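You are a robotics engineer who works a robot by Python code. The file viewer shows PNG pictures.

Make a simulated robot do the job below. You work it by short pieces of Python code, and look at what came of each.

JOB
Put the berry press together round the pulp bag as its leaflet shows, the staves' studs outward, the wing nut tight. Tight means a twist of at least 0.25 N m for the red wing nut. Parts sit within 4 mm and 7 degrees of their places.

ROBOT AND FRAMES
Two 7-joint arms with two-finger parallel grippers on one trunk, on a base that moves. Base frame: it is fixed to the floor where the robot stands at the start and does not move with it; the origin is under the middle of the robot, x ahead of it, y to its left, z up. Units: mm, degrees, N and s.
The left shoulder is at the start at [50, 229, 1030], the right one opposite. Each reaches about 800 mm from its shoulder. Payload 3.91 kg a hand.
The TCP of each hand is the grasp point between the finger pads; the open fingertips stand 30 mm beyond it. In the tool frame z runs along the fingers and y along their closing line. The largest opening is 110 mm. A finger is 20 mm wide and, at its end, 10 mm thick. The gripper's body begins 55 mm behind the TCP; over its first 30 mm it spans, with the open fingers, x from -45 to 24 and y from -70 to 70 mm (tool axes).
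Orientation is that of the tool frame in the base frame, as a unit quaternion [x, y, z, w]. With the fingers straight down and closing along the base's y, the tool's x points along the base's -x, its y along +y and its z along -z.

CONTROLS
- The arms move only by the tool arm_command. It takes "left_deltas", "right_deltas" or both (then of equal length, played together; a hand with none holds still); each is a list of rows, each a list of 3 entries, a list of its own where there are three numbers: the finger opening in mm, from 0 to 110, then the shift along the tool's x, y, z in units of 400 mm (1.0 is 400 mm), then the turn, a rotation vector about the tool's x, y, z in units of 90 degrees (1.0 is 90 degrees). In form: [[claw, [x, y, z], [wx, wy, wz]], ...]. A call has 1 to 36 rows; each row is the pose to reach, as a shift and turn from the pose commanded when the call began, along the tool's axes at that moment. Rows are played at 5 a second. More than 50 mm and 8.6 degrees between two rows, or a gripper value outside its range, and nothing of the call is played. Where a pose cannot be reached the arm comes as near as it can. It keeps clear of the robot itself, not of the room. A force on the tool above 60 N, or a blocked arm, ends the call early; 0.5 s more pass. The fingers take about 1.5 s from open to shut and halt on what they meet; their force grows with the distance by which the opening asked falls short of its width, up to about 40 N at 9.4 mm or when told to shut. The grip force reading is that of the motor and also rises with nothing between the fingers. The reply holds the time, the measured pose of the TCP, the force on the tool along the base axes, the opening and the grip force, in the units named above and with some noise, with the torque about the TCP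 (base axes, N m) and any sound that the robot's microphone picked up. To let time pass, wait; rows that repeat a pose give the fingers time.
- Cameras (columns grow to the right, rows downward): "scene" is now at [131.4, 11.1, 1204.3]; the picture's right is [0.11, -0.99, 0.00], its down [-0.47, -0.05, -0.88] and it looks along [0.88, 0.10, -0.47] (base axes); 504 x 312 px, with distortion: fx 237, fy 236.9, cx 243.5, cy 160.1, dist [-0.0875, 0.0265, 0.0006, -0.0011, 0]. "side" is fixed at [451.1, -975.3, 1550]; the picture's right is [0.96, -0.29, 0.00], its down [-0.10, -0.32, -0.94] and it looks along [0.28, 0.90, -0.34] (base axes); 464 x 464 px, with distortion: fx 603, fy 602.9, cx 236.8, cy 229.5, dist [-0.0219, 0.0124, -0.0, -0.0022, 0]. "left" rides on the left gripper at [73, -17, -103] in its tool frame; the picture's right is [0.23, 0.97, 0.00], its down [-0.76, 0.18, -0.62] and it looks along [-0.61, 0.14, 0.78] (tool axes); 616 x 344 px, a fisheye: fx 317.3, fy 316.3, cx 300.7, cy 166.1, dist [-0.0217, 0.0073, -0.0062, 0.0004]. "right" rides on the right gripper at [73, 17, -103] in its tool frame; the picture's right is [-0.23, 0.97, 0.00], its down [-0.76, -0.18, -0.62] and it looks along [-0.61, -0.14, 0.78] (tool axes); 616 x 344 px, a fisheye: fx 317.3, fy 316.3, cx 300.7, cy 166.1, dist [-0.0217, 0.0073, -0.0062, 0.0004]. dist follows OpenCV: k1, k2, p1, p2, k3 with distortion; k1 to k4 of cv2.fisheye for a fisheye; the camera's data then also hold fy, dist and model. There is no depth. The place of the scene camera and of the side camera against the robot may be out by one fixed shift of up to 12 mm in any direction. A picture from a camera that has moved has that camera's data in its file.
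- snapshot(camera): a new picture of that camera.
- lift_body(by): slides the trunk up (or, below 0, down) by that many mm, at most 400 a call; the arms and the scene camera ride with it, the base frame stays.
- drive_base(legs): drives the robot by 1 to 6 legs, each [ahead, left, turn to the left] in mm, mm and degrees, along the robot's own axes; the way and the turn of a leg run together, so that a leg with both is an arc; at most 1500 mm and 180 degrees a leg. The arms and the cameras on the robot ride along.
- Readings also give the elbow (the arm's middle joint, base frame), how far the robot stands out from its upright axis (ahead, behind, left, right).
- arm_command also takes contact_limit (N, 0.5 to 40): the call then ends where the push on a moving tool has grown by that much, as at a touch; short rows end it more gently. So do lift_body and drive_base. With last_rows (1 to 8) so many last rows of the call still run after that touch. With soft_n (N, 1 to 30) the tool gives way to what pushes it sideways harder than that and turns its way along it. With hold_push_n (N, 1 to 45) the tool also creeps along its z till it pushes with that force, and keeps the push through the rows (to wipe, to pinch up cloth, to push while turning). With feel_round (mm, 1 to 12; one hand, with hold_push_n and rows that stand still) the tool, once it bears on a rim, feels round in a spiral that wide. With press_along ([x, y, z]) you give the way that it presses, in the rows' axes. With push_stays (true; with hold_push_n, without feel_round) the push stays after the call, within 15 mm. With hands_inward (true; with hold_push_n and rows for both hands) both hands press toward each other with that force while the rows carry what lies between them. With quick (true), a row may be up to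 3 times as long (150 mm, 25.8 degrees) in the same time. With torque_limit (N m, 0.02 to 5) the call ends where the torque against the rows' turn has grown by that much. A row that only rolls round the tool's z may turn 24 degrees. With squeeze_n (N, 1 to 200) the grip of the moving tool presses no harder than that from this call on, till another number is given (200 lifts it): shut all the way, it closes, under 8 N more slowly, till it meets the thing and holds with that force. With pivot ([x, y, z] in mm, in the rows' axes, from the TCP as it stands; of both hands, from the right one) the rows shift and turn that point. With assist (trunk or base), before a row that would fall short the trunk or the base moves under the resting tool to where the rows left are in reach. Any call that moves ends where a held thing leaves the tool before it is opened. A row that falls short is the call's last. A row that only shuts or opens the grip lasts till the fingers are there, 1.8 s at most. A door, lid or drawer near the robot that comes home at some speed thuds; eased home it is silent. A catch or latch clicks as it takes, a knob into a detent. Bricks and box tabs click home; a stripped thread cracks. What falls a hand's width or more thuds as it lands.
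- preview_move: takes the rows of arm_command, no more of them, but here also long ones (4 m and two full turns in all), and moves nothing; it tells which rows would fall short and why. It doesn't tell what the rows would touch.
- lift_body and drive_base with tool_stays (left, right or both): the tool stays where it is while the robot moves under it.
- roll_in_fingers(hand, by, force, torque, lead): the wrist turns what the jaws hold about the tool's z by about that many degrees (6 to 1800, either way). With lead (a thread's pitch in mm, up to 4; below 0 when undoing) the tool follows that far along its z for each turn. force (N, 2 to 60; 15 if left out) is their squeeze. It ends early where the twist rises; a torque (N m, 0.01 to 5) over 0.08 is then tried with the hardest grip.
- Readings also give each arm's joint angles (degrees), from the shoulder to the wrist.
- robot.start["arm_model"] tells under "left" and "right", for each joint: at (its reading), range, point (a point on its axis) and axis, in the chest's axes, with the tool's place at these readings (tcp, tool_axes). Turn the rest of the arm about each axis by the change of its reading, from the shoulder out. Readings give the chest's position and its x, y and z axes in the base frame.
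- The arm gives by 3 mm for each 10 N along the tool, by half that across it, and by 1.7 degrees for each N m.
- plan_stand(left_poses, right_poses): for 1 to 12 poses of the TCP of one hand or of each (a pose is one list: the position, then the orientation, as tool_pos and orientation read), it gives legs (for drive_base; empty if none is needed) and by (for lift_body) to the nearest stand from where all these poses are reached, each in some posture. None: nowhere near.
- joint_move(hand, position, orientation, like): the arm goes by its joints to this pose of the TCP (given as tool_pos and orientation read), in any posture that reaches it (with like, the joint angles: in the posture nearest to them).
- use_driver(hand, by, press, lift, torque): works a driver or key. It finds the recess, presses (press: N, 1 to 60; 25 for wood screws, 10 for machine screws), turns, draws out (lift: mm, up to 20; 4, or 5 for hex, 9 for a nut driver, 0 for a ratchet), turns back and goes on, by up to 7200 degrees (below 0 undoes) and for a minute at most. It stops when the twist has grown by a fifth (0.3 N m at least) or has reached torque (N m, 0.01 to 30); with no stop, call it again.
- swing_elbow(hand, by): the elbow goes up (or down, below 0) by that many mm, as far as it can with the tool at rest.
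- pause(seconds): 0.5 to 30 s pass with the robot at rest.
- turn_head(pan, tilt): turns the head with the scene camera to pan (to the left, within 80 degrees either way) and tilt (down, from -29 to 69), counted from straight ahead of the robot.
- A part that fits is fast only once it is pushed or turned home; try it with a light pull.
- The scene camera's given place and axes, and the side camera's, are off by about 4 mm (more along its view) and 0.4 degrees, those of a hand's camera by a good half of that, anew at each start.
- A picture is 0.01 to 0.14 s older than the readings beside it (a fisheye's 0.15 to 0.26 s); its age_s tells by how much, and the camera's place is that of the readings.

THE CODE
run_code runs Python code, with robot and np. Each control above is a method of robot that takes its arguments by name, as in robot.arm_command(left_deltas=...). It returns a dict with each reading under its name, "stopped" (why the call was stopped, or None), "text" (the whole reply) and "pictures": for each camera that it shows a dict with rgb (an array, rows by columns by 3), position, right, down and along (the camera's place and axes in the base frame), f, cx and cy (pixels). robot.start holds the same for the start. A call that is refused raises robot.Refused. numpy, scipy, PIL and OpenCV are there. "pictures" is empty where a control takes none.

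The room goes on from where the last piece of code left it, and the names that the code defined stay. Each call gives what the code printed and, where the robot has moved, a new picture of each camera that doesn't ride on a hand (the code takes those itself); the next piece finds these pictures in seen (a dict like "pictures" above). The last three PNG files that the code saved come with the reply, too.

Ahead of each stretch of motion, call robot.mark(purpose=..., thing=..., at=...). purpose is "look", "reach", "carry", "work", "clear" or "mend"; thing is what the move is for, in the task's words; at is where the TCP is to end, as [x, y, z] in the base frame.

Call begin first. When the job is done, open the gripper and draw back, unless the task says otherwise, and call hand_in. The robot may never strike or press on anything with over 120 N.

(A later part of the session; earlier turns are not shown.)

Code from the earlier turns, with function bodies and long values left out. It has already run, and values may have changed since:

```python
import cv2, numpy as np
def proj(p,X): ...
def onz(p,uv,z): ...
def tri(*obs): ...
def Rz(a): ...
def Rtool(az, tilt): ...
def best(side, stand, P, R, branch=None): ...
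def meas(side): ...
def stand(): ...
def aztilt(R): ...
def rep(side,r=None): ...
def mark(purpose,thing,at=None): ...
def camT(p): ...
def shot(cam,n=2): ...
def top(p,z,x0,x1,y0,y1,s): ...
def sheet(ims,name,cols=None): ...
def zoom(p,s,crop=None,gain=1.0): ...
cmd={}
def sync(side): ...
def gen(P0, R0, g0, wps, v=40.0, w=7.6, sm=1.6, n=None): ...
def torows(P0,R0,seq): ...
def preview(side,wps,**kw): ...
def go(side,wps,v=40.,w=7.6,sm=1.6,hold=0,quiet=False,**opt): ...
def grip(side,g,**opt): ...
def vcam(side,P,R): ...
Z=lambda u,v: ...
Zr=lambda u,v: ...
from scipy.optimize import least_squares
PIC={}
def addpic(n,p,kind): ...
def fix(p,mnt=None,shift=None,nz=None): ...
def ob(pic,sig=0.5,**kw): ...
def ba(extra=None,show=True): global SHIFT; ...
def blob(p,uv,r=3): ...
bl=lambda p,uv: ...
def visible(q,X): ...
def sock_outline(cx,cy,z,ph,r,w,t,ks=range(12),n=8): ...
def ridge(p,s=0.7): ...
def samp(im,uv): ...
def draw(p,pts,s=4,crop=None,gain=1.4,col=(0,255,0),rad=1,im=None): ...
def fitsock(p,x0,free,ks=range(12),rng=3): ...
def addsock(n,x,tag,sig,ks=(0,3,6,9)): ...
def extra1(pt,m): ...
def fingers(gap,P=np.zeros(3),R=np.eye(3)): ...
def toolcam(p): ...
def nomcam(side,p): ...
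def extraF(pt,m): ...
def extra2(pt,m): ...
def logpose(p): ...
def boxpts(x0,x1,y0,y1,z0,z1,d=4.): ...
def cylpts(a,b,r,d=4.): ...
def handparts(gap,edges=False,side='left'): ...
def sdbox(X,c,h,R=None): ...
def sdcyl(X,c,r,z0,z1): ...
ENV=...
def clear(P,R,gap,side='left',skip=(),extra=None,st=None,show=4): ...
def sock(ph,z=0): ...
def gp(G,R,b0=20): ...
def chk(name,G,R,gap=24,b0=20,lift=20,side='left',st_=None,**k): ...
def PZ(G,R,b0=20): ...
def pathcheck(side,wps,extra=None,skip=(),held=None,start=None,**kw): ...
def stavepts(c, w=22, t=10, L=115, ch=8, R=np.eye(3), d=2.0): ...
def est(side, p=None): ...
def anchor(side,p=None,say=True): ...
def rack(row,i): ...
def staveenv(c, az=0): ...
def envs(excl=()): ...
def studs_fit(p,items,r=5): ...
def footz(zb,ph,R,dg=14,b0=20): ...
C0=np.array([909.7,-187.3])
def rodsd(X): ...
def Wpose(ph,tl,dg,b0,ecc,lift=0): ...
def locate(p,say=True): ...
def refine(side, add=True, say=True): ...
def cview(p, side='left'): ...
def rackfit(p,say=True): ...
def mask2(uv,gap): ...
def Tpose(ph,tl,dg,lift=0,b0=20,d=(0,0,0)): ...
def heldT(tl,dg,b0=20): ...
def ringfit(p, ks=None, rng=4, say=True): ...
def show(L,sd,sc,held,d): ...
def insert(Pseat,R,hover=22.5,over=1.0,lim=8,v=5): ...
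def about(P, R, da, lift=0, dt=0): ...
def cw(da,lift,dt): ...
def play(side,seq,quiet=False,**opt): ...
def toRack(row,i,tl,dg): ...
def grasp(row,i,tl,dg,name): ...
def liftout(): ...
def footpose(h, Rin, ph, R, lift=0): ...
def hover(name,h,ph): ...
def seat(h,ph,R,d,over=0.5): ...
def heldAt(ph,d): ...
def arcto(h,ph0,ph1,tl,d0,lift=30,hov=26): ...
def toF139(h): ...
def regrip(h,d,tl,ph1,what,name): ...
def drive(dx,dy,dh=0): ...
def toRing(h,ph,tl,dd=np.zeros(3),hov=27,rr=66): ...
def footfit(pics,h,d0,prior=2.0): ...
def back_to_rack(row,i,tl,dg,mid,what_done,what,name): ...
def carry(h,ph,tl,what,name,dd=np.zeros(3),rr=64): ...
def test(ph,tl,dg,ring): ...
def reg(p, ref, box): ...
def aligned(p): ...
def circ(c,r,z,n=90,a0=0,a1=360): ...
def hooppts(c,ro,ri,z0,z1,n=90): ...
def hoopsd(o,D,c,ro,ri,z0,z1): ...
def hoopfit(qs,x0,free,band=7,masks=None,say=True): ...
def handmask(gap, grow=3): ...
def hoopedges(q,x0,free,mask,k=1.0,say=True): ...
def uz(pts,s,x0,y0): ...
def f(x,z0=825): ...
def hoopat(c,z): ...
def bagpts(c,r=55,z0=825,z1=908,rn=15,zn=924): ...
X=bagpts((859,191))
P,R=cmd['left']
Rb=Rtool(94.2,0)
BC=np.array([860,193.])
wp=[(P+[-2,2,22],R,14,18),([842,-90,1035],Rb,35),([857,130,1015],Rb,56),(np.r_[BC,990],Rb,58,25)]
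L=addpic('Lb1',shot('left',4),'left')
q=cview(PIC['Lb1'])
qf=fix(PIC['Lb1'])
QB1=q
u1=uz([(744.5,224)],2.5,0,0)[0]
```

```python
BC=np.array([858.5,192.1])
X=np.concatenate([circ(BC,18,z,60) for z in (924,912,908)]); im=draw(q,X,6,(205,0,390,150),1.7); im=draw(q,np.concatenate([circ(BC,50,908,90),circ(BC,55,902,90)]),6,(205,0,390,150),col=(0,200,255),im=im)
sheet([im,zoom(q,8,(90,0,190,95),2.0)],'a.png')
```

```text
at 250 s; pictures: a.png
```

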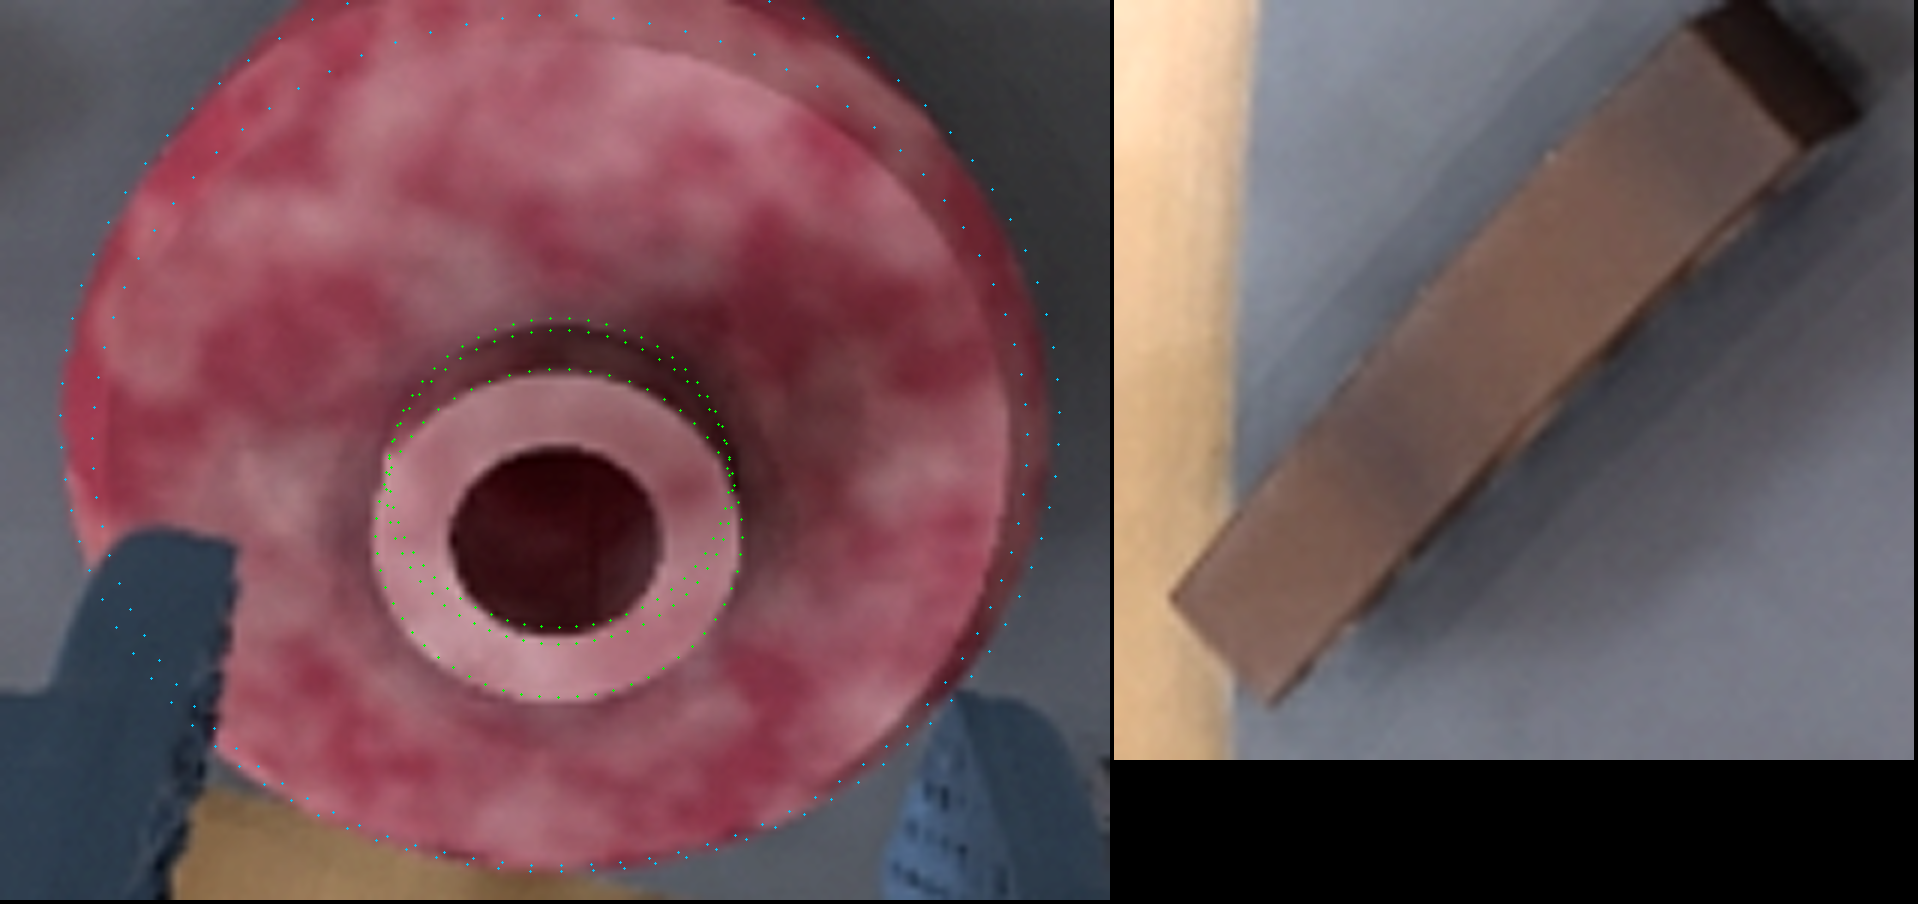

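```python
BC=np.array([858.3,191.8])
r=go('left',[(np.r_[BC,958],Rb,52,20),(np.r_[BC,941],Rb,48,9)],hold=1); refine('left')
r=grip('left',0)
L=addpic('Lb2',shot('left',4),'left'); q=cview(L)
X=np.concatenate([circ(BC,18,z,60) for z in (924,909)]+[circ(BC,48,909,90)])
sheet([draw(q,X,4,(150,0,480,220),1.5)],'a.png')
```

```text
left t 252.4 P [858.7 191.7 939.4] az,tilt,roll (94.2, 0.3, 0.3) F [-0.3 -0.3  0.1] M [ 0.01 -0.01 -0.03] gap 48.3 gf 0.1 q [ 87  97 -86 112  91 -91 -42] elb [ 630.  385. 1123.] cz 1120.8 stop None
    ["left joints allow a turn about the tool's z of: [130.0, -210.0]"]
    err [ 0.4 -0.1 -1.6] [ 0.06 -0.25 -0.01] rows 7
   refine [ 0.   0.  -0.1] [-0.   -0.01 -0.  ] resid [ 0.4  0.1 -0.9]
left t 253.2 P [859.  191.8 939.4] az,tilt,roll (94.2, 0.3, 0.3) F [1.2 0.8 1.2] M [-0.09 -0.3   0.01] gap 34.0 gf 39.1 q [ 87  97 -86 112  91 -91 -42] elb [ 630.  385. 1123.] cz 1120.8 stop None
    ["left joints allow a turn about the tool's z of: [130.0, -210.0]"]
at 253 s; pictures: scene, side, a.png
```

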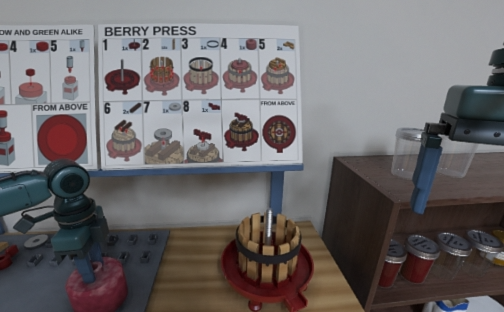

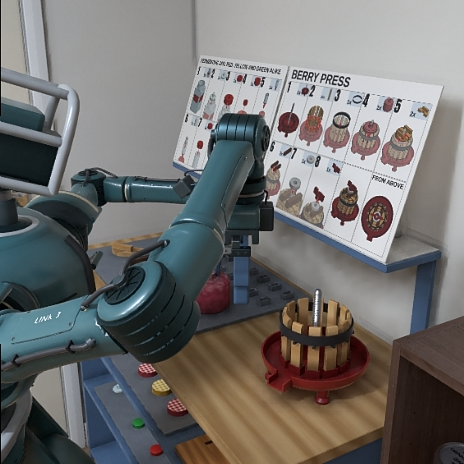

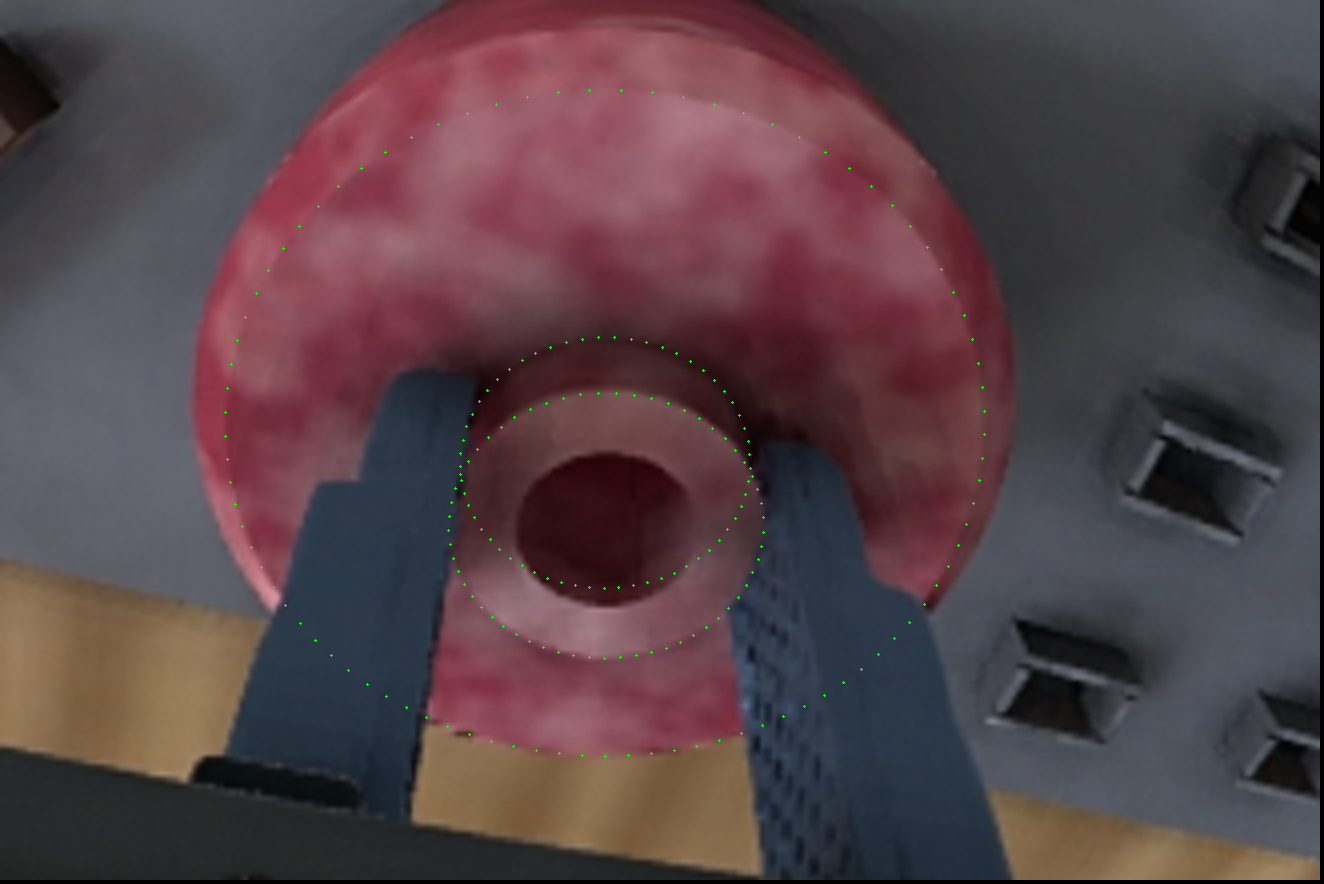

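```python
P,R=cmd['left']; hb=(np.concatenate([circ(BC,54,z,36) for z in (831,865,902)]+[circ(BC,r_,825,36) for r_ in (48,30,11)]+[circ(BC,48,909,36)])-P)@R
wp=[(P+[0,0,14],R,None,10),(P+[3,-15,70],R,None,30),([878,70,1105],R,None),([898,-70,1150],R,None),([C0[0]-1,C0[1]+25,1149],R,None,30),([C0[0],C0[1],1143],R,None,12)]
seq=pathcheck('left',wp,extra=envs(),held=hb,w=8.3,skip=(('table','held'),('bag','held'),'bag')); pv=preview('left',wp,w=8.3); assert 'every row' in pv['text']
mark('carry','pulp bag',[C0[0],C0[1],972])
r=go('left',wp,w=8.3,v=40,hold=2); refine('left')
L=addpic('Lb3',shot('left',4),'left'); addpic('scb3',shot('scene',4),'scene'); addpic('sdb3',shot('side',4),'side'); P,R=cmd['left']; X=hb@R.T+P
sheet([draw(cview(L),X,3,(150,0,480,220),1.5)],'a.png'); sheet([draw(fix(PIC['sdb3']),X,8,(270,205,370,335),1.4),draw(fix(PIC['scb3']),X,9,(225,130,315,245),1.5)],'b.png')
```

```text
18 rows; clear [(11.1, ('held', 'rod'), 16), (30.0, ('held', 'shelf'), 15), (32.2, ('held', 'leaflet'), 17), (57.5, ('body', 'leaflet'), 17), (60.3, ('held', 's109'), 17)] marg 17 20
18 rows: every row is in reach
left t 257.9 P [ 909.6 -187.5 1143. ] az,tilt,roll (94.2, 0.1, 0.1) F [-0.6 -0.2 -6. ] M [-0.02  0.    0.01] gap 33.9 gf 40.0 q [ 115   24  -96   58  107 -106  -20] elb [ 773.   71. 1248.] cz 1125.7 stop None
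    ["left joints allow a turn about the tool's z of: [150.0, -200.0]"]
    err [-0.1 -0.2  0. ] [ 0.08 -0.07 -0.01] rows 20
   refine [-0. -0.  0.] [-0.   -0.01 -0.  ] resid [-0.4 -0.3  0.4]
at 258 s; pictures: scene, side, a.png, b.png
```

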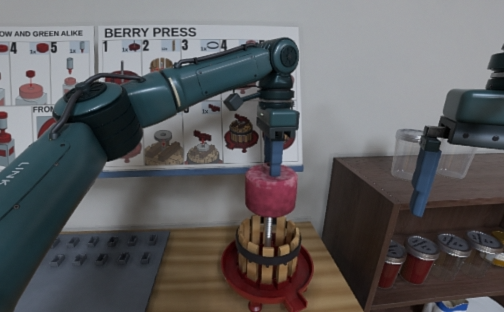

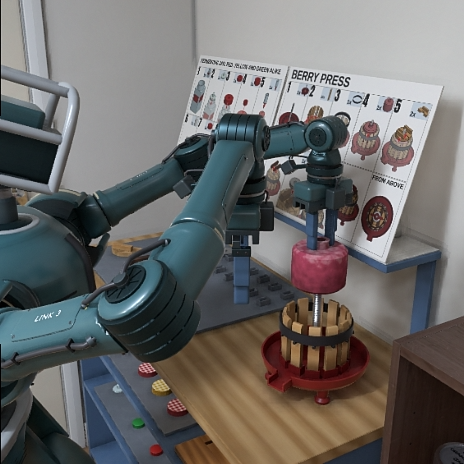

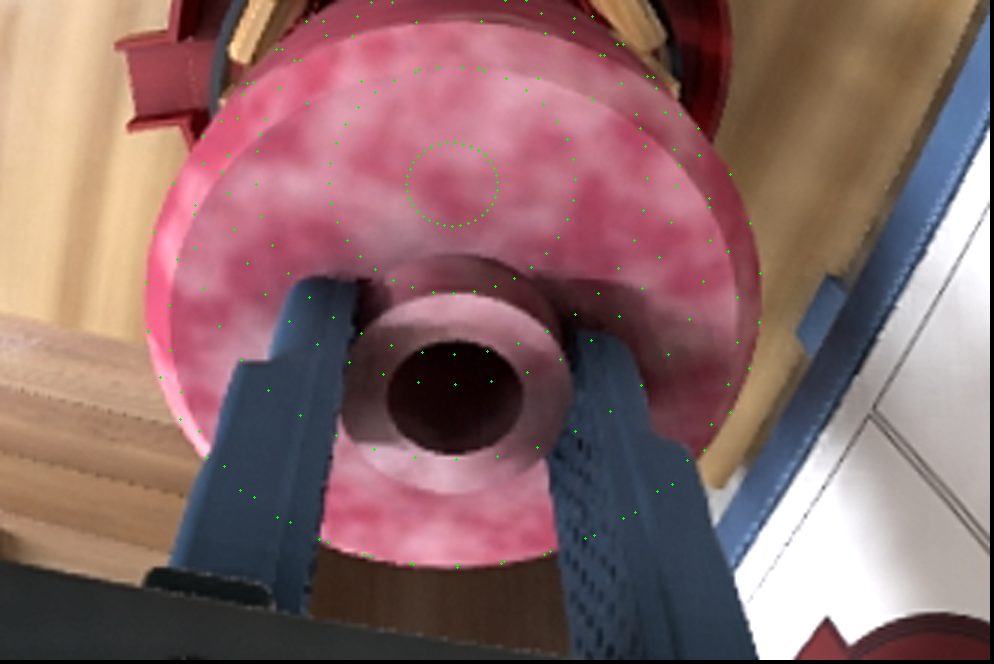

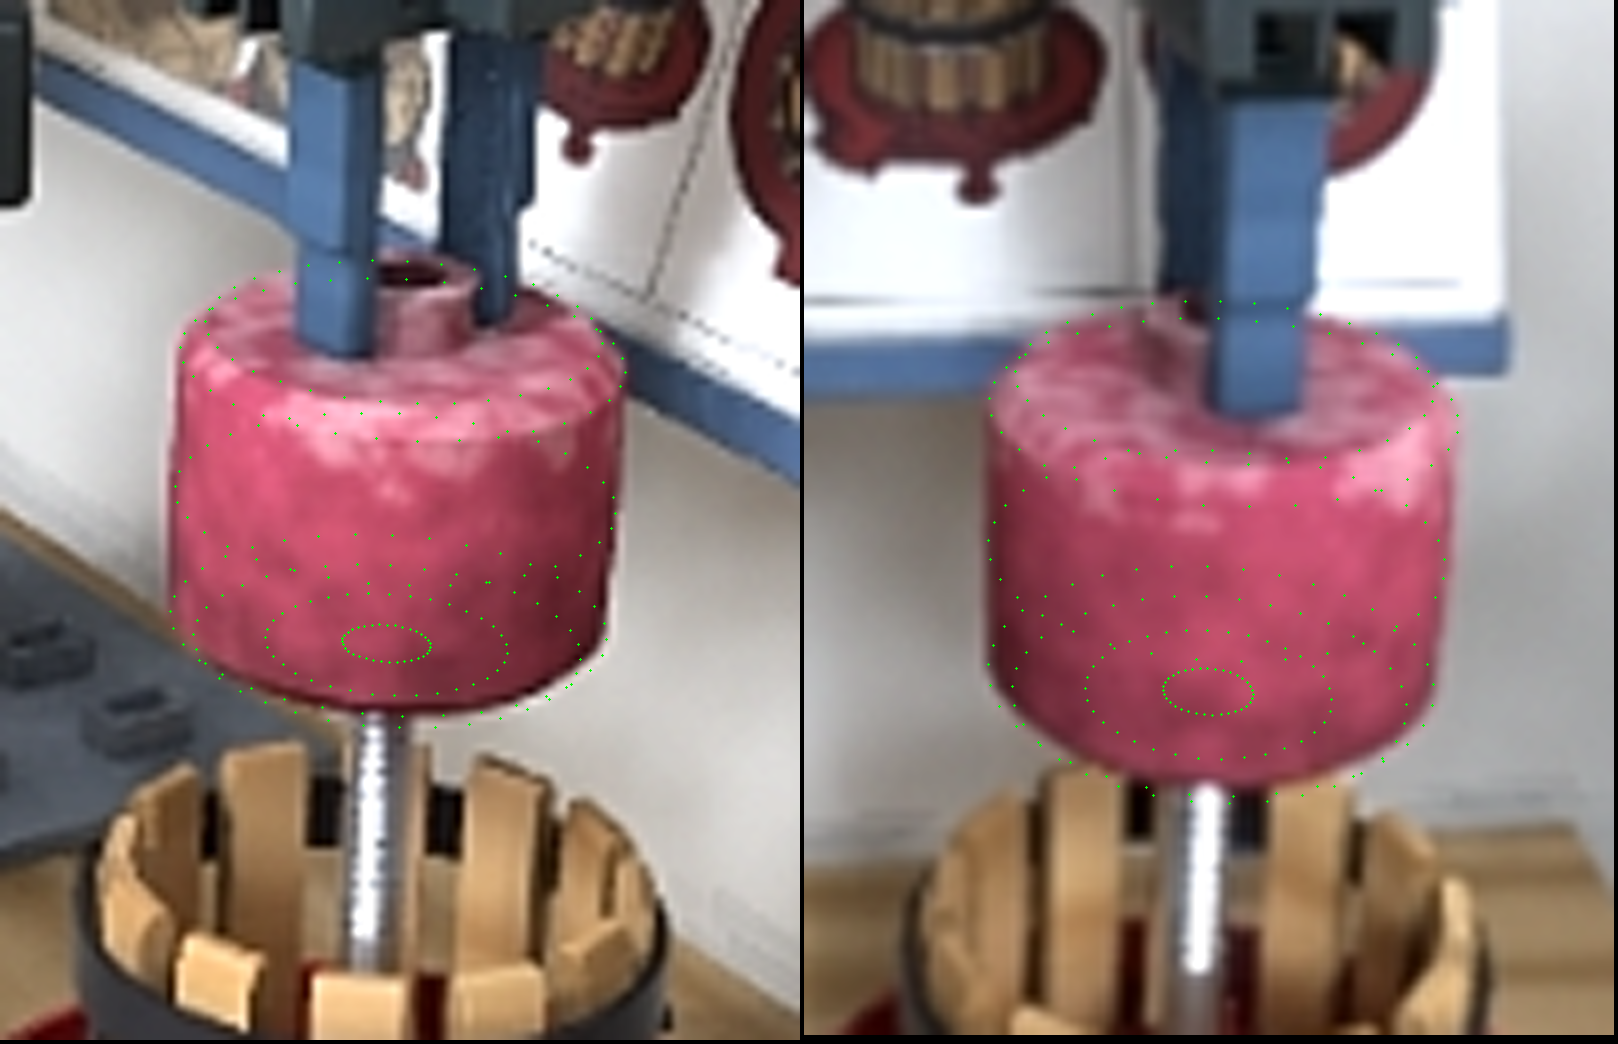

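```python
r=go('left',[([C0[0]+0.3,C0[1]-0.2,1115],R,None,5),([C0[0],C0[1]-0.2,969],R,None,5)],contact_limit=7)
L=addpic('Lb4',shot('left',4),'left'); addpic('scb4',shot('scene',4),'scene'); addpic('sdb4',shot('side',4),'side')
sheet([zoom(L,3,(150,0,480,260),1.5)],'a.png'); sheet([zoom(PIC['sdb4'],8,(265,275,370,380),1.4),zoom(PIC['scb4'],9,(225,195,315,290),1.5)],'b.png')
```

```text
left t 266.3 P [ 910.2 -187.1  968.8] az,tilt,roll (94.2, 0.3, 0.3) F [-0.3  0.7 -1.9] M [ 0.15 -0.03  0.03] gap 33.9 gf 39.3 q [ 100   30 -101   73  100  -87  -14] elb [ 797.   90. 1171.] cz 1127.0 stop None
    ["left joints allow a turn about the tool's z of: [150.0, -190.0]"]
    err [ 0.5  0.4 -0.2] [ 0.06 -0.23 -0.01] rows 37
at 266 s; pictures: scene, side, a.png, b.png
```

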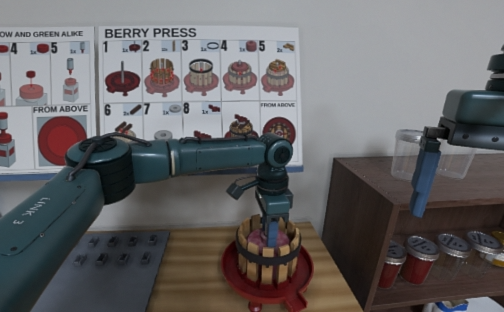

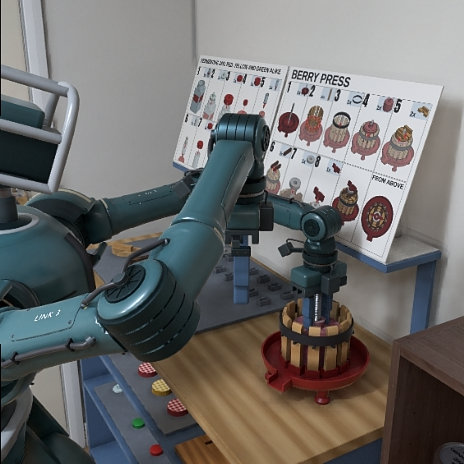

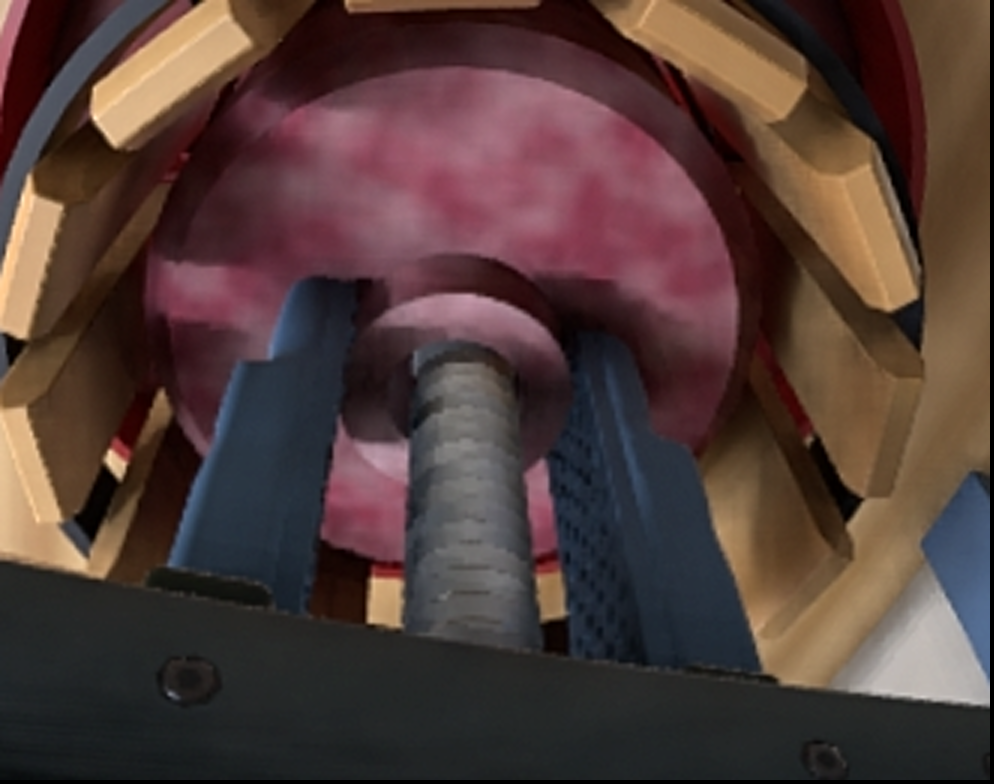

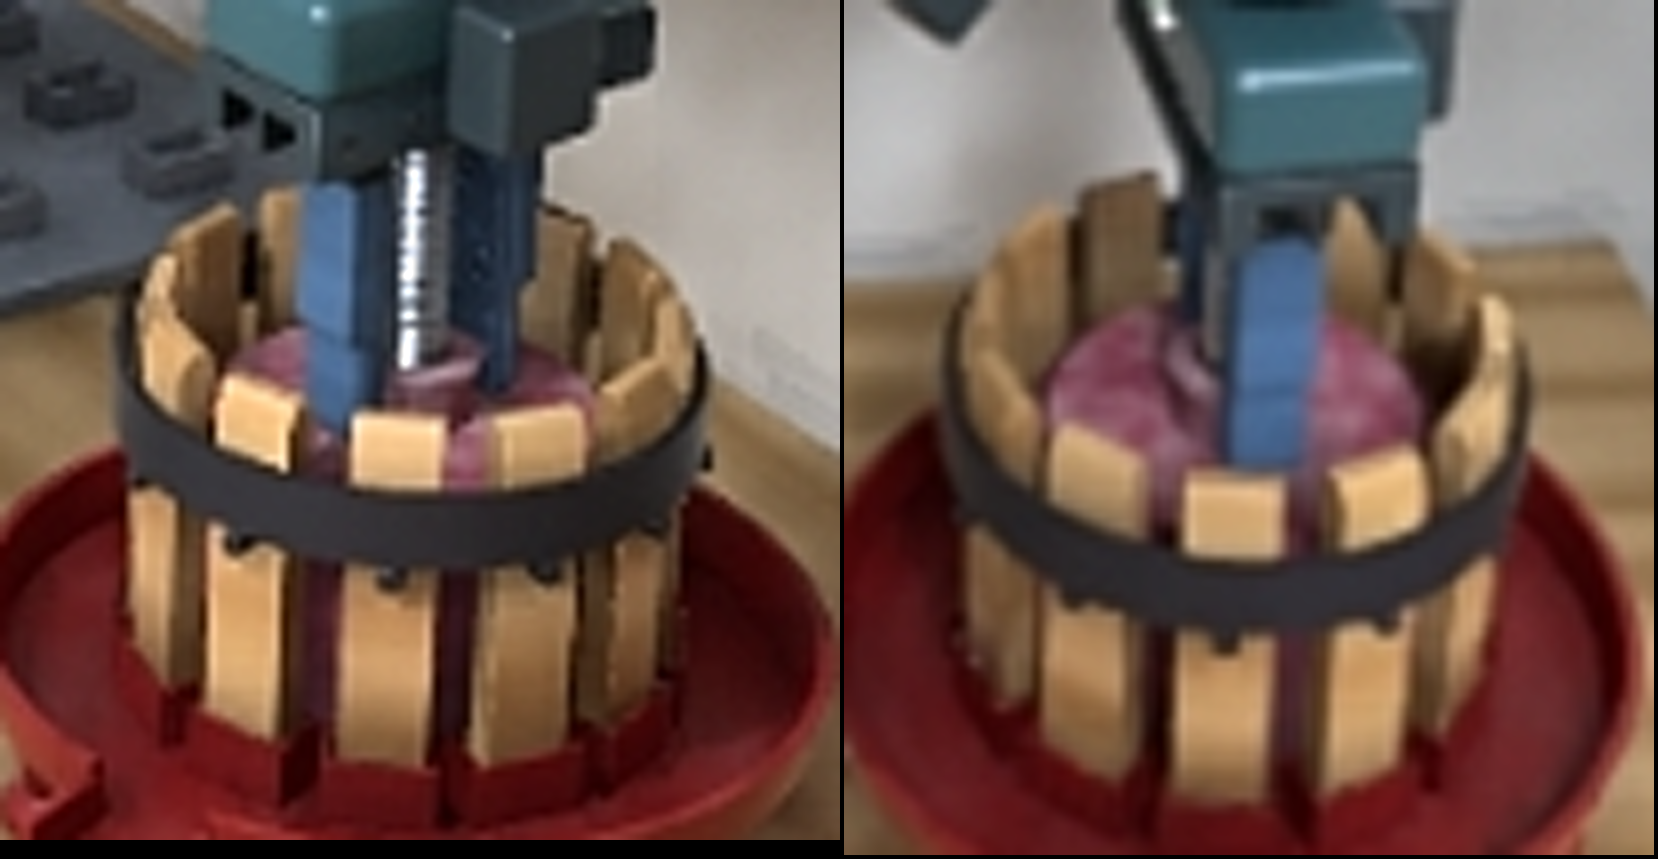

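```python
sheet([zoom(PIC['Lg12'],7,(420,30,550,155),1.7),zoom(PIC['Lg10'],7,(465,55,590,165),1.7)],'a.png')
sheet([zoom(PIC['Lg11'],8,(500,0,616,105),1.7),zoom(PIC['L1'],8,(545,0,616,120),1.7)],'b.png')
q=fix(PIC['sc0']); uv=proj(q,np.array([[790,660,830],[1010,610,830],[820,545,830.]])); print(uv)
q2=fix(PIC['sd']); print(proj(q2,np.array([[790,660,830],[1010,610,830],[820,545,830.]])))
c=uv.mean(0).astype(int); c2=proj(q2,np.array([[790,660,830.]]))[0].astype(int)
sheet([zoom(PIC['sc0'],10,(c[0]-50,c[1]-30,c[0]+50,c[1]+30),1.5),zoom(PIC['sdb4'],10,(c2[0]-35,c2[1]-25,c2[0]+55,c2[1]+25),1.5)],'c.png'); print(c,c2)
```

```text
[[ -2.38 173.51]
 [ 55.41 143.08]
 [ 42.   166.53]]
[[120.68 250.99]
 [190.54 243.55]
 [143.25 261.42]]
[ 31 161] [120 250]
at 266 s; pictures: a.png, b.png, c.png
```

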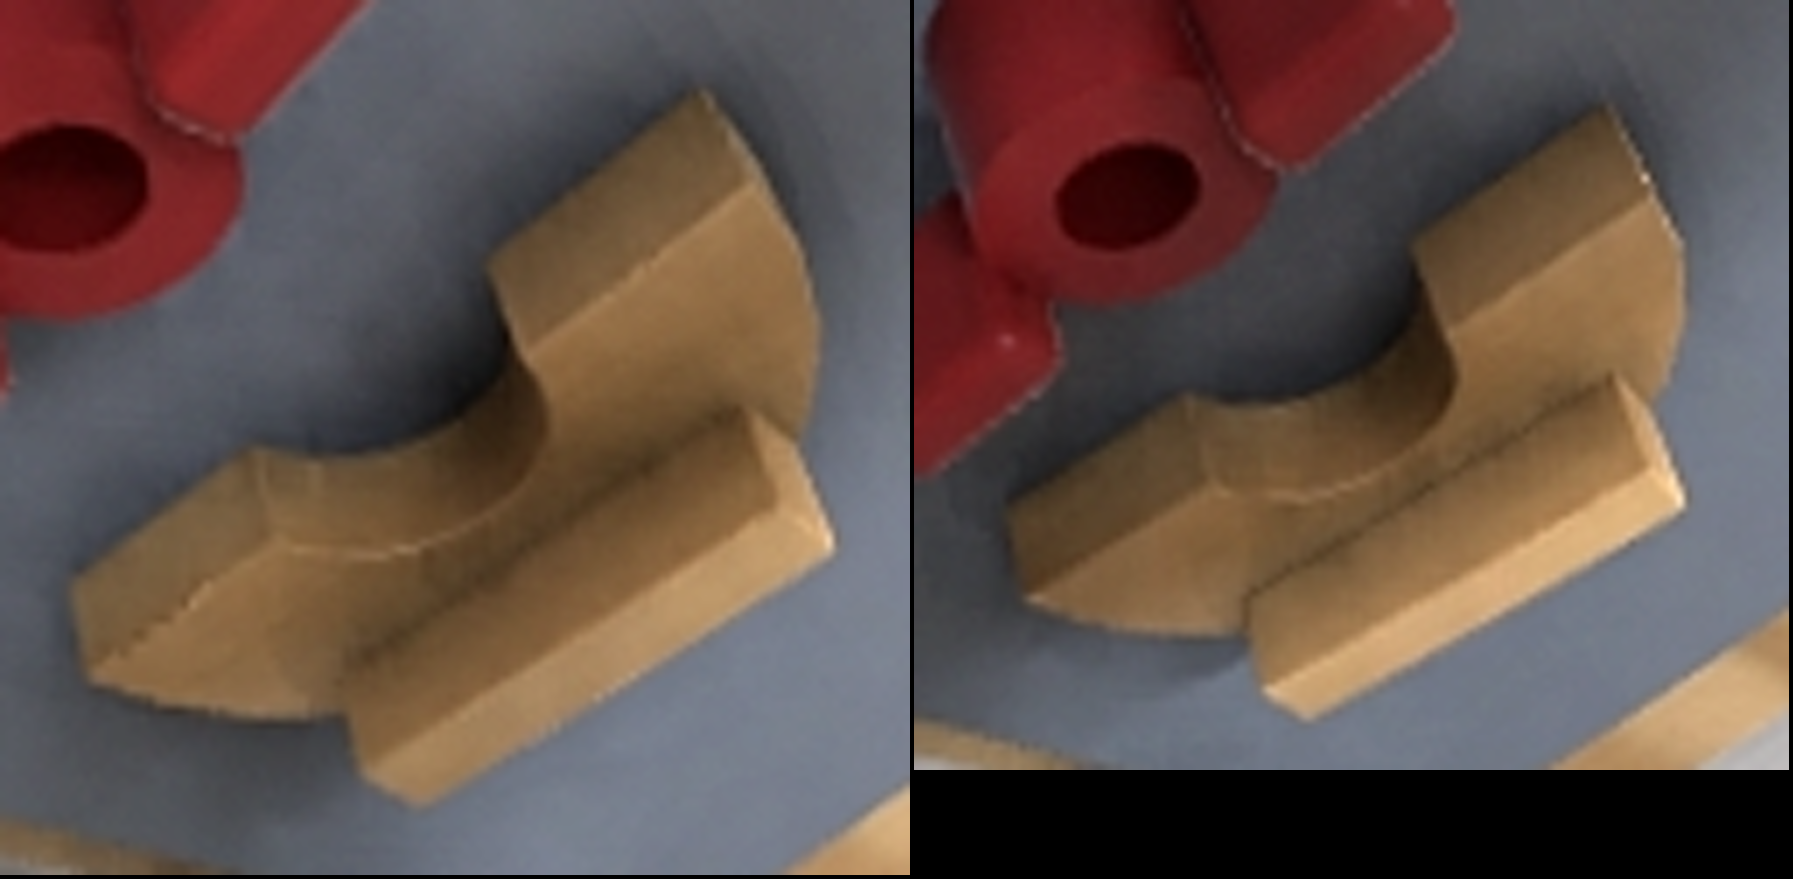

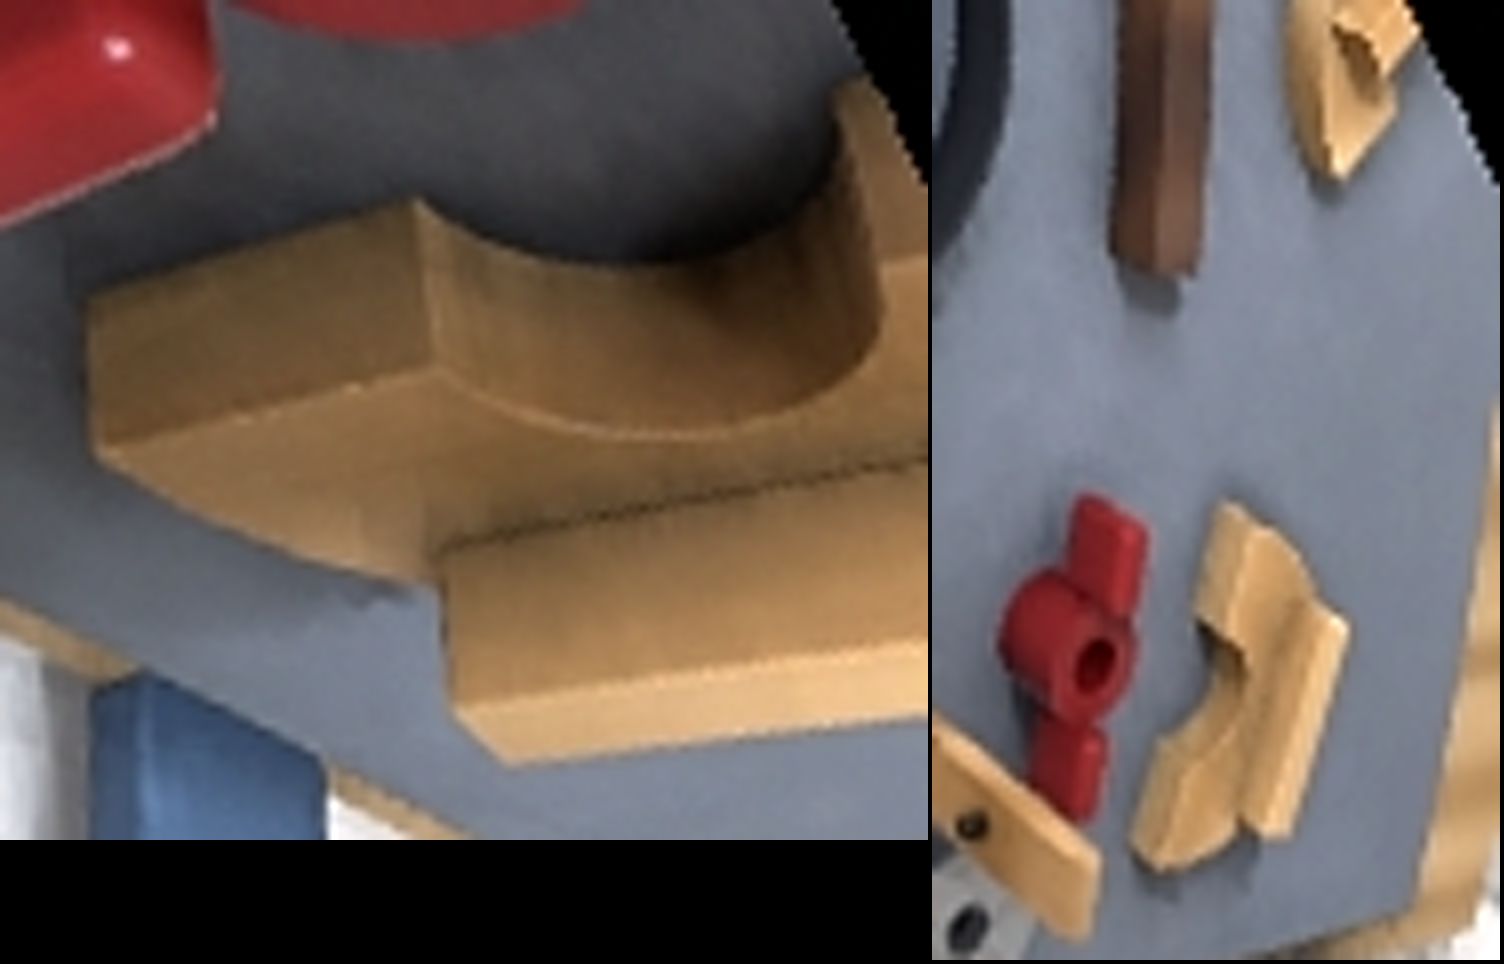

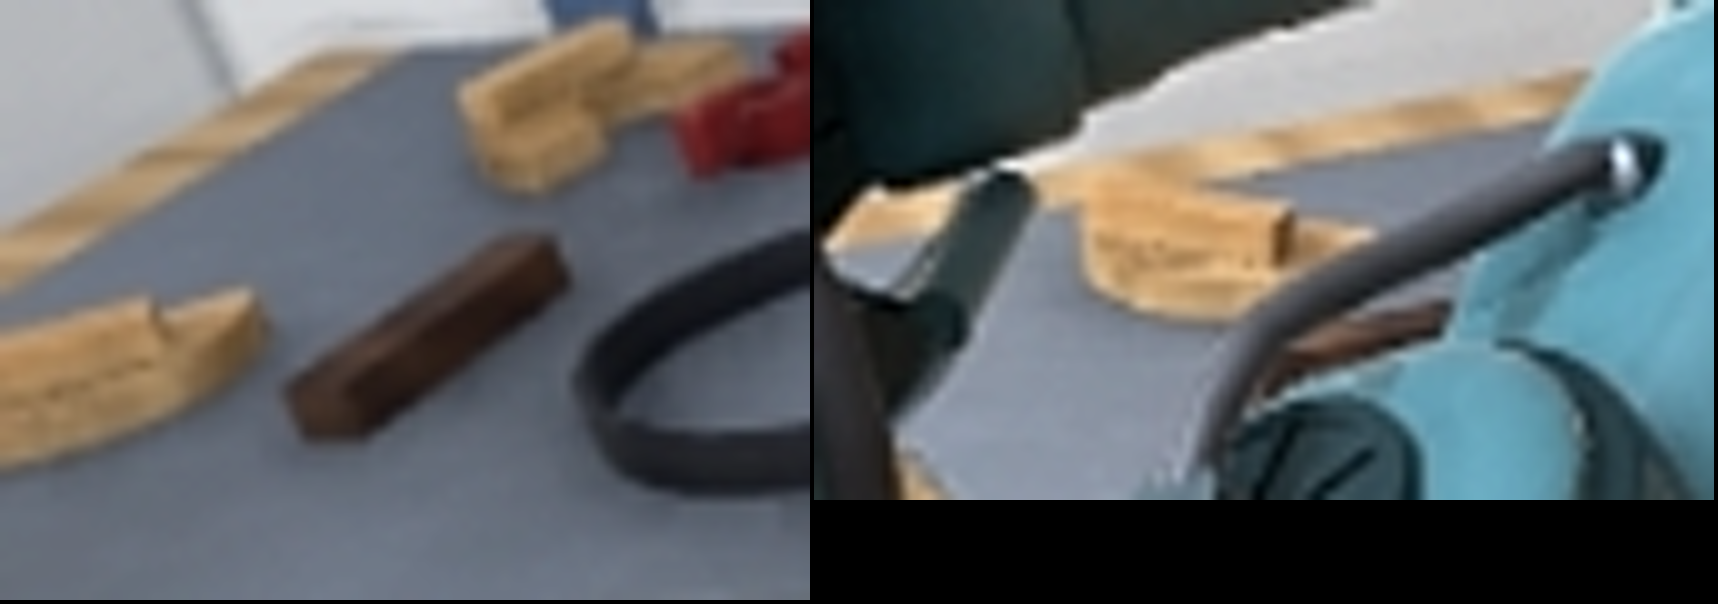

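```python
def plate_corners(s):
    Ro,Rn,t,v0,v1,l,hr,g=s; a=np.sqrt(Ro**2-g**2); b=np.sqrt(Rn**2-g**2)
    return dict(A0=(-a,g,0),A1=(-a,g,t),B0=(-b,g,0),B1=(-b,g,t),C0=(b,g,0),C1=(b,g,t),D0=(a,g,0),D1=(a,g,t),E0=(-l,v0,t),E1=(-l,v0,t+hr),E2=(-l,v1,t+hr),E3=(-l,v1,t),F0=(l,v0,t),F1=(l,v0,t+hr),F2=(l,v1,t+hr),F3=(l,v1,t))
def place(X,pose): return np.array(X,float)@Rz(pose[3]).T+pose[:3]
O12=dict(A0=(703,90),A1=(752,185),B0=(489,268),B1=(528,357),C0=(252,448),C1=(277,543),D0=(73,587),D1=(92,682),E0=(745,402),E1=(778,505),E2=(833,546),F0=(342,675),F1=(365,772),F2=(420,805))
O10=dict(A0=(1607,105),A1=(1650,197),B0=(1415,247),B1=(1450,332),C0=(1189,395),C1=(1213,484),D0=(1010,512),D1=(1028,600),E0=(1615,375),E1=(1648,470),E2=(1686,502),F0=(1247,598),F1=(1265,690),F2=(1308,720))
O11=dict(C0=(415,200),C1=(433,367),D0=(88,300),D1=(98,455),F0=(441,552),F1=(457,712),F2=(505,768),B1=(882,270))
obs=[(fix(PIC['Lg12']),{k:uz([v],7,420,30)[0] for k,v in O12.items()}),(fix(PIC['Lg10']),{k:uz([(v[0]-914,v[1])],7,465,55)[0] for k,v in O10.items()}),(fix(PIC['Lg11']),{k:uz([v],8,500,0)[0] for k,v in O11.items()})]
def f(x):
    c=plate_corners([*x[4:11],1.0]); res=[]
    for j,(q,o) in enumerate(obs):
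        res.append((proj(q,place([c[k] for k in o],x[:4])+x[11+3*j:14+3*j])-np.array(list(o.values()))).ravel()/0.5)
    return np.concatenate(res+[x[11:]/1.2,[(x[2]-825)/1.0]])
r=least_squares(f,np.r_[1010,590,825,0,56,20,14,28,40,35,14,np.zeros(9)],loss='soft_l1'); print(r.x.round(1),np.abs(r.fun).mean())
PS=[*r.x[4:11],1.0]; PL2=r.x[:4].copy()
```

```text
[1007.1  575.1  825.6  -11.4   56.8   21.2   15.4   30.4   43.3   35.4   15.9   -0.1   -0.2   -0.2    0.3    1.2   -0.2   -0.2   -0.7    2.4] 0.5096844376673761
at 266 s; pictures: none, as the robot has not moved
```

```python
def seg(a,b,d=2.0):
    a=np.array(a,float); b=np.array(b,float); return a+np.outer(np.linspace(0,1,max(2,int(np.linalg.norm(b-a)/d)+1)),b-a)
def boxpts(lo,hi,d=2.0):
    import itertools
    V=np.array(list(itertools.product(*zip(lo,hi))),float); return np.concatenate([seg(a,b,d) for i,a in enumerate(V) for b in V[i+1:] if (a!=b).sum()==1])
def platepts(s=None,d=2.5):
    Ro,Rn,t,v0,v1,l,hr,g=s or PS; c=plate_corners(s or PS); out=[]
    for z in (0,t):
        for r_ in (Ro,Rn):
            a=np.degrees(np.arcsin(g/r_)); out.append(circ((0,0),r_,z,int(np.pi*r_/d),a,180-a))
    for a,b in (('A0','A1'),('B0','B1'),('C0','C1'),('D0','D1'),('A0','B0'),('A1','B1'),('C0','D0'),('C1','D1')): out.append(seg(c[a],c[b],d))
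    out.append(boxpts((-l,v0,t),(l,v1,t+hr),d)); return np.concatenate(out)
c=plate_corners(PS); qs=fix(PIC['sdb4']); q0=fix(PIC['sc0']); q1=fix(PIC['L1'])
ob=[(qs,'F2',uz([(1083-814,180)],10,85,225)[0]),(qs,'E2',uz([(1277-814,212)],10,85,225)[0]),(qs,'E3',uz([(1275-814,265)],10,85,225)[0]),(qs,'A1',uz([(1374-814,232)],10,85,225)[0]),
    (q0,'A1',uz([(248,290)],10,0,131)[0]),(q0,'A0',uz([(268,327)],10,0,131)[0]),(q1,'A0',uz([(1335-932,180)],8,545,0)[0])]
f=lambda x:np.concatenate([proj(q,place([c[k]],[x[0],x[1],825.5,x[2]]))[0]-uv for q,k,uv in ob[:6]])
r=least_squares(f,[800,680,135]); print(r.x,r.fun.round(1)); PL1=np.array([*r.x[:2],825.5,r.x[2]])
X=place(platepts(d=5),PL1)
# blocks
qb=QB1; B=onz(qb,uz([(1170-1114,597),(1270-1114,708),(1803-1114,146),(1688-1114,24)],8,90,0),845); print(B.round(1),np.linalg.norm(B-np.roll(B,-1,0),axis=1).round(1),onz(qb,uz([(1860-1114,112)],8,90,0),825.5))
sheet([draw(qs,X,10,(85,225,175,275),1.5),draw(q0,X,10,(0,131,81,191),1.5),draw(q1,X,10,(560,0,616,40),1.5)],'a.png',2)
```

```text
[822.51 668.52 123.07] [ 0.1  0.4 -0.9  0.9 -0.4  0.4  3.3  0.4 -0.7  0.4 -0.7  0.8]
[[675.7 128.4 845. ]
 [690.8 115.9 845. ]
 [753.2 195.6 845. ]
 [738.1 206.7 845. ]] [ 19.6 101.3  18.7 100.2] [[752.72 195.17 825.5 ]]
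at 266 s; pictures: a.png
```

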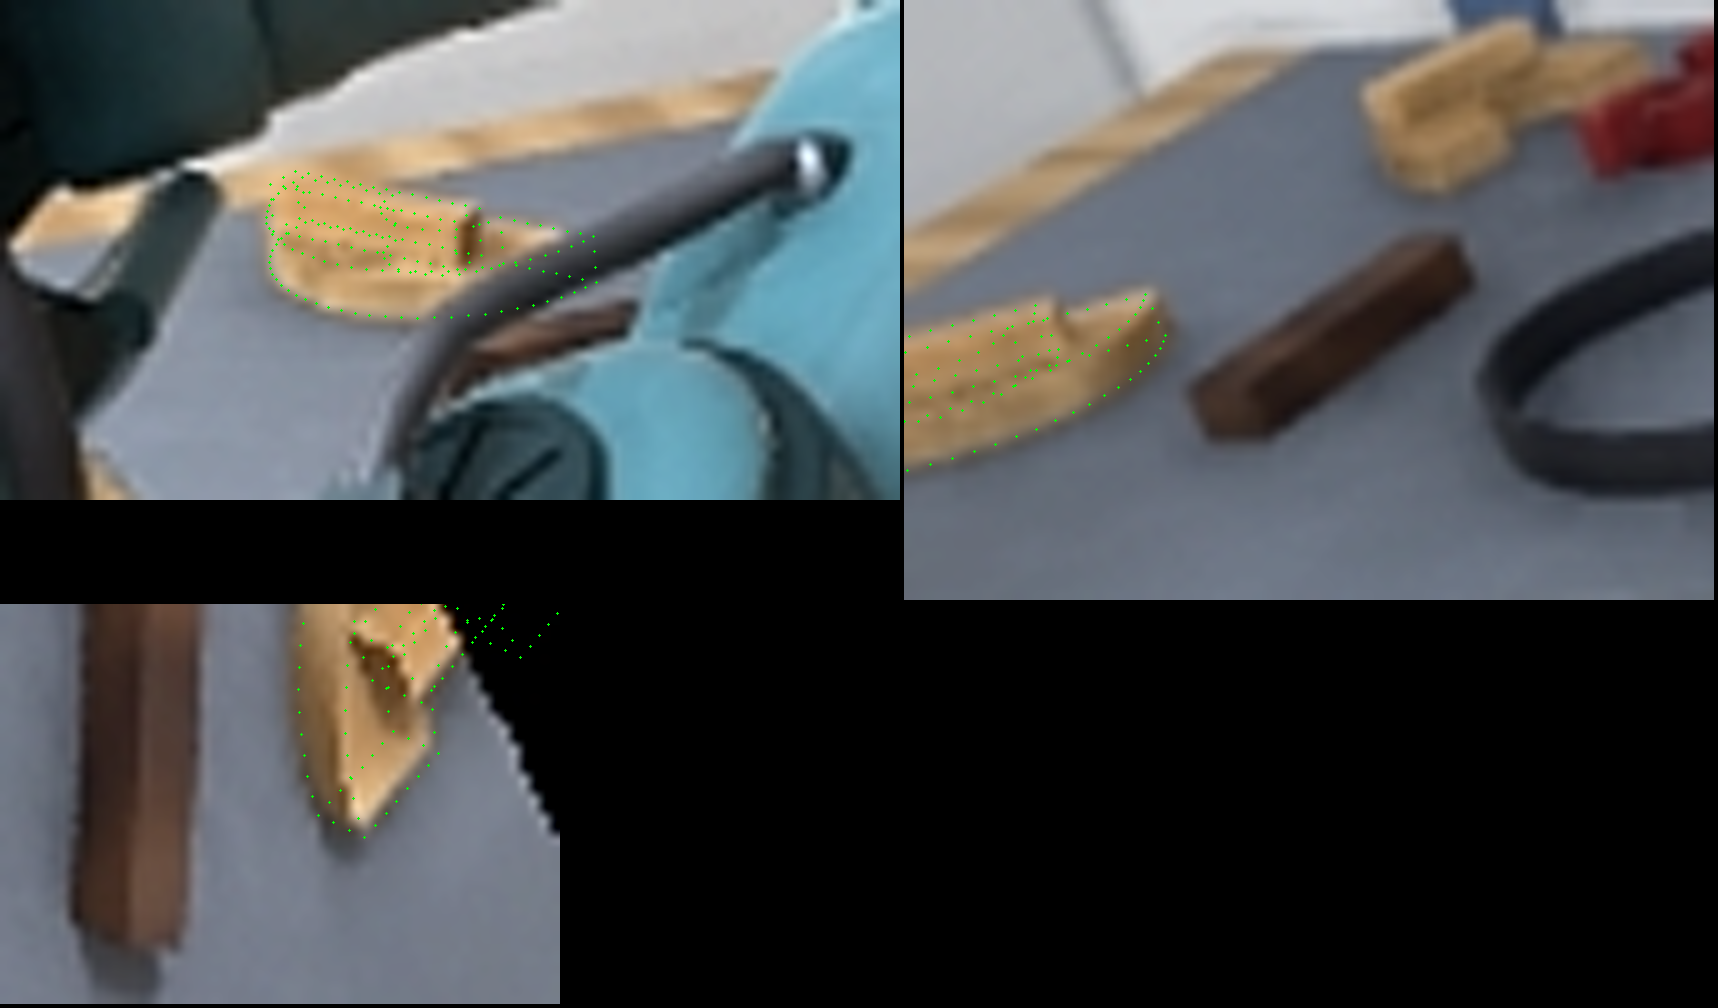

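```python
F=lambda k:fix(PIC[k])
print('washer',tri((F('Lg12'),uz([(702,213)],2,0,0)[0]),(F('Lg11'),uz([(820,24)],2,0,0)[0]),(F('Lg9'),uz([(968,94)],2,0,0)[0]),(F('L1'),uz([(968-932,927)],8,545,0)[0])))
print('nut',tri((F('Lg12'),uz([(857,114)],2,0,0)[0]),(F('Lg10'),uz([(990,166)],2,0,0)[0]),(F('L1'),uz([(1097-932,660)],8,545,0)[0])))
B2=onz(q0,uz([(283,385),(355,398),(555,232),(500,232)],10,0,131),845); print(B2.round())
ENV.pop('bag',None)
def rpose(pose,az_off,tl,b0=22,dz=8.5,du=0):
    G=place([[du,37,PS[2]+dz]],pose)[0]; R=Rtool(pose[3]+az_off,tl); return gp(G,R,b0),R
FAR=np.array([C0[0],C0[1],938.5,-70.8]); NEAR=np.array([C0[0],C0[1],938.5,109.2])
for tl in (0,10,20,25,30,35,40,45):
    P,R=rpose(FAR,180,tl); P2,R2=rpose(PL2,180,tl)
    print(tl,clear(P,R,19,extra=envs(),show=4),clear(P+[11,4,36],R,13,extra=envs(),show=1),clear(P2,R2,26,show=1,skip=('table',)))
P,R=rpose(NEAR,0,0); print(clear(P,R,19,extra=envs(),show=4))
```

```text
washer (array([1065.71,  482.81,  840.93]), [2.2, 0.61, 4.12, 0.56])
nut (array([976.69, 506.54, 856.48]), [0.57, 1.75, 0.57])
[[780. 557. 845.]
 [769. 529. 845.]
 [879. 532. 845.]
 [882. 552. 845.]]
Traceback (most recent call last):
  File "code126", line 11, in <module>
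    print(tl,clear(P,R,19,extra=envs(),show=4),clear(P+[11,4,36],R,13,extra=envs(),show=1),clear(P2,R2,26,show=1,skip=('table',)))
             ~~~~~^^^^^^^^^^^^^^^^^^^^^^^^^^^^
TypeError: boxpts() got multiple values for argument 'd'
at 266 s; pictures: none, as the robot has not moved
```

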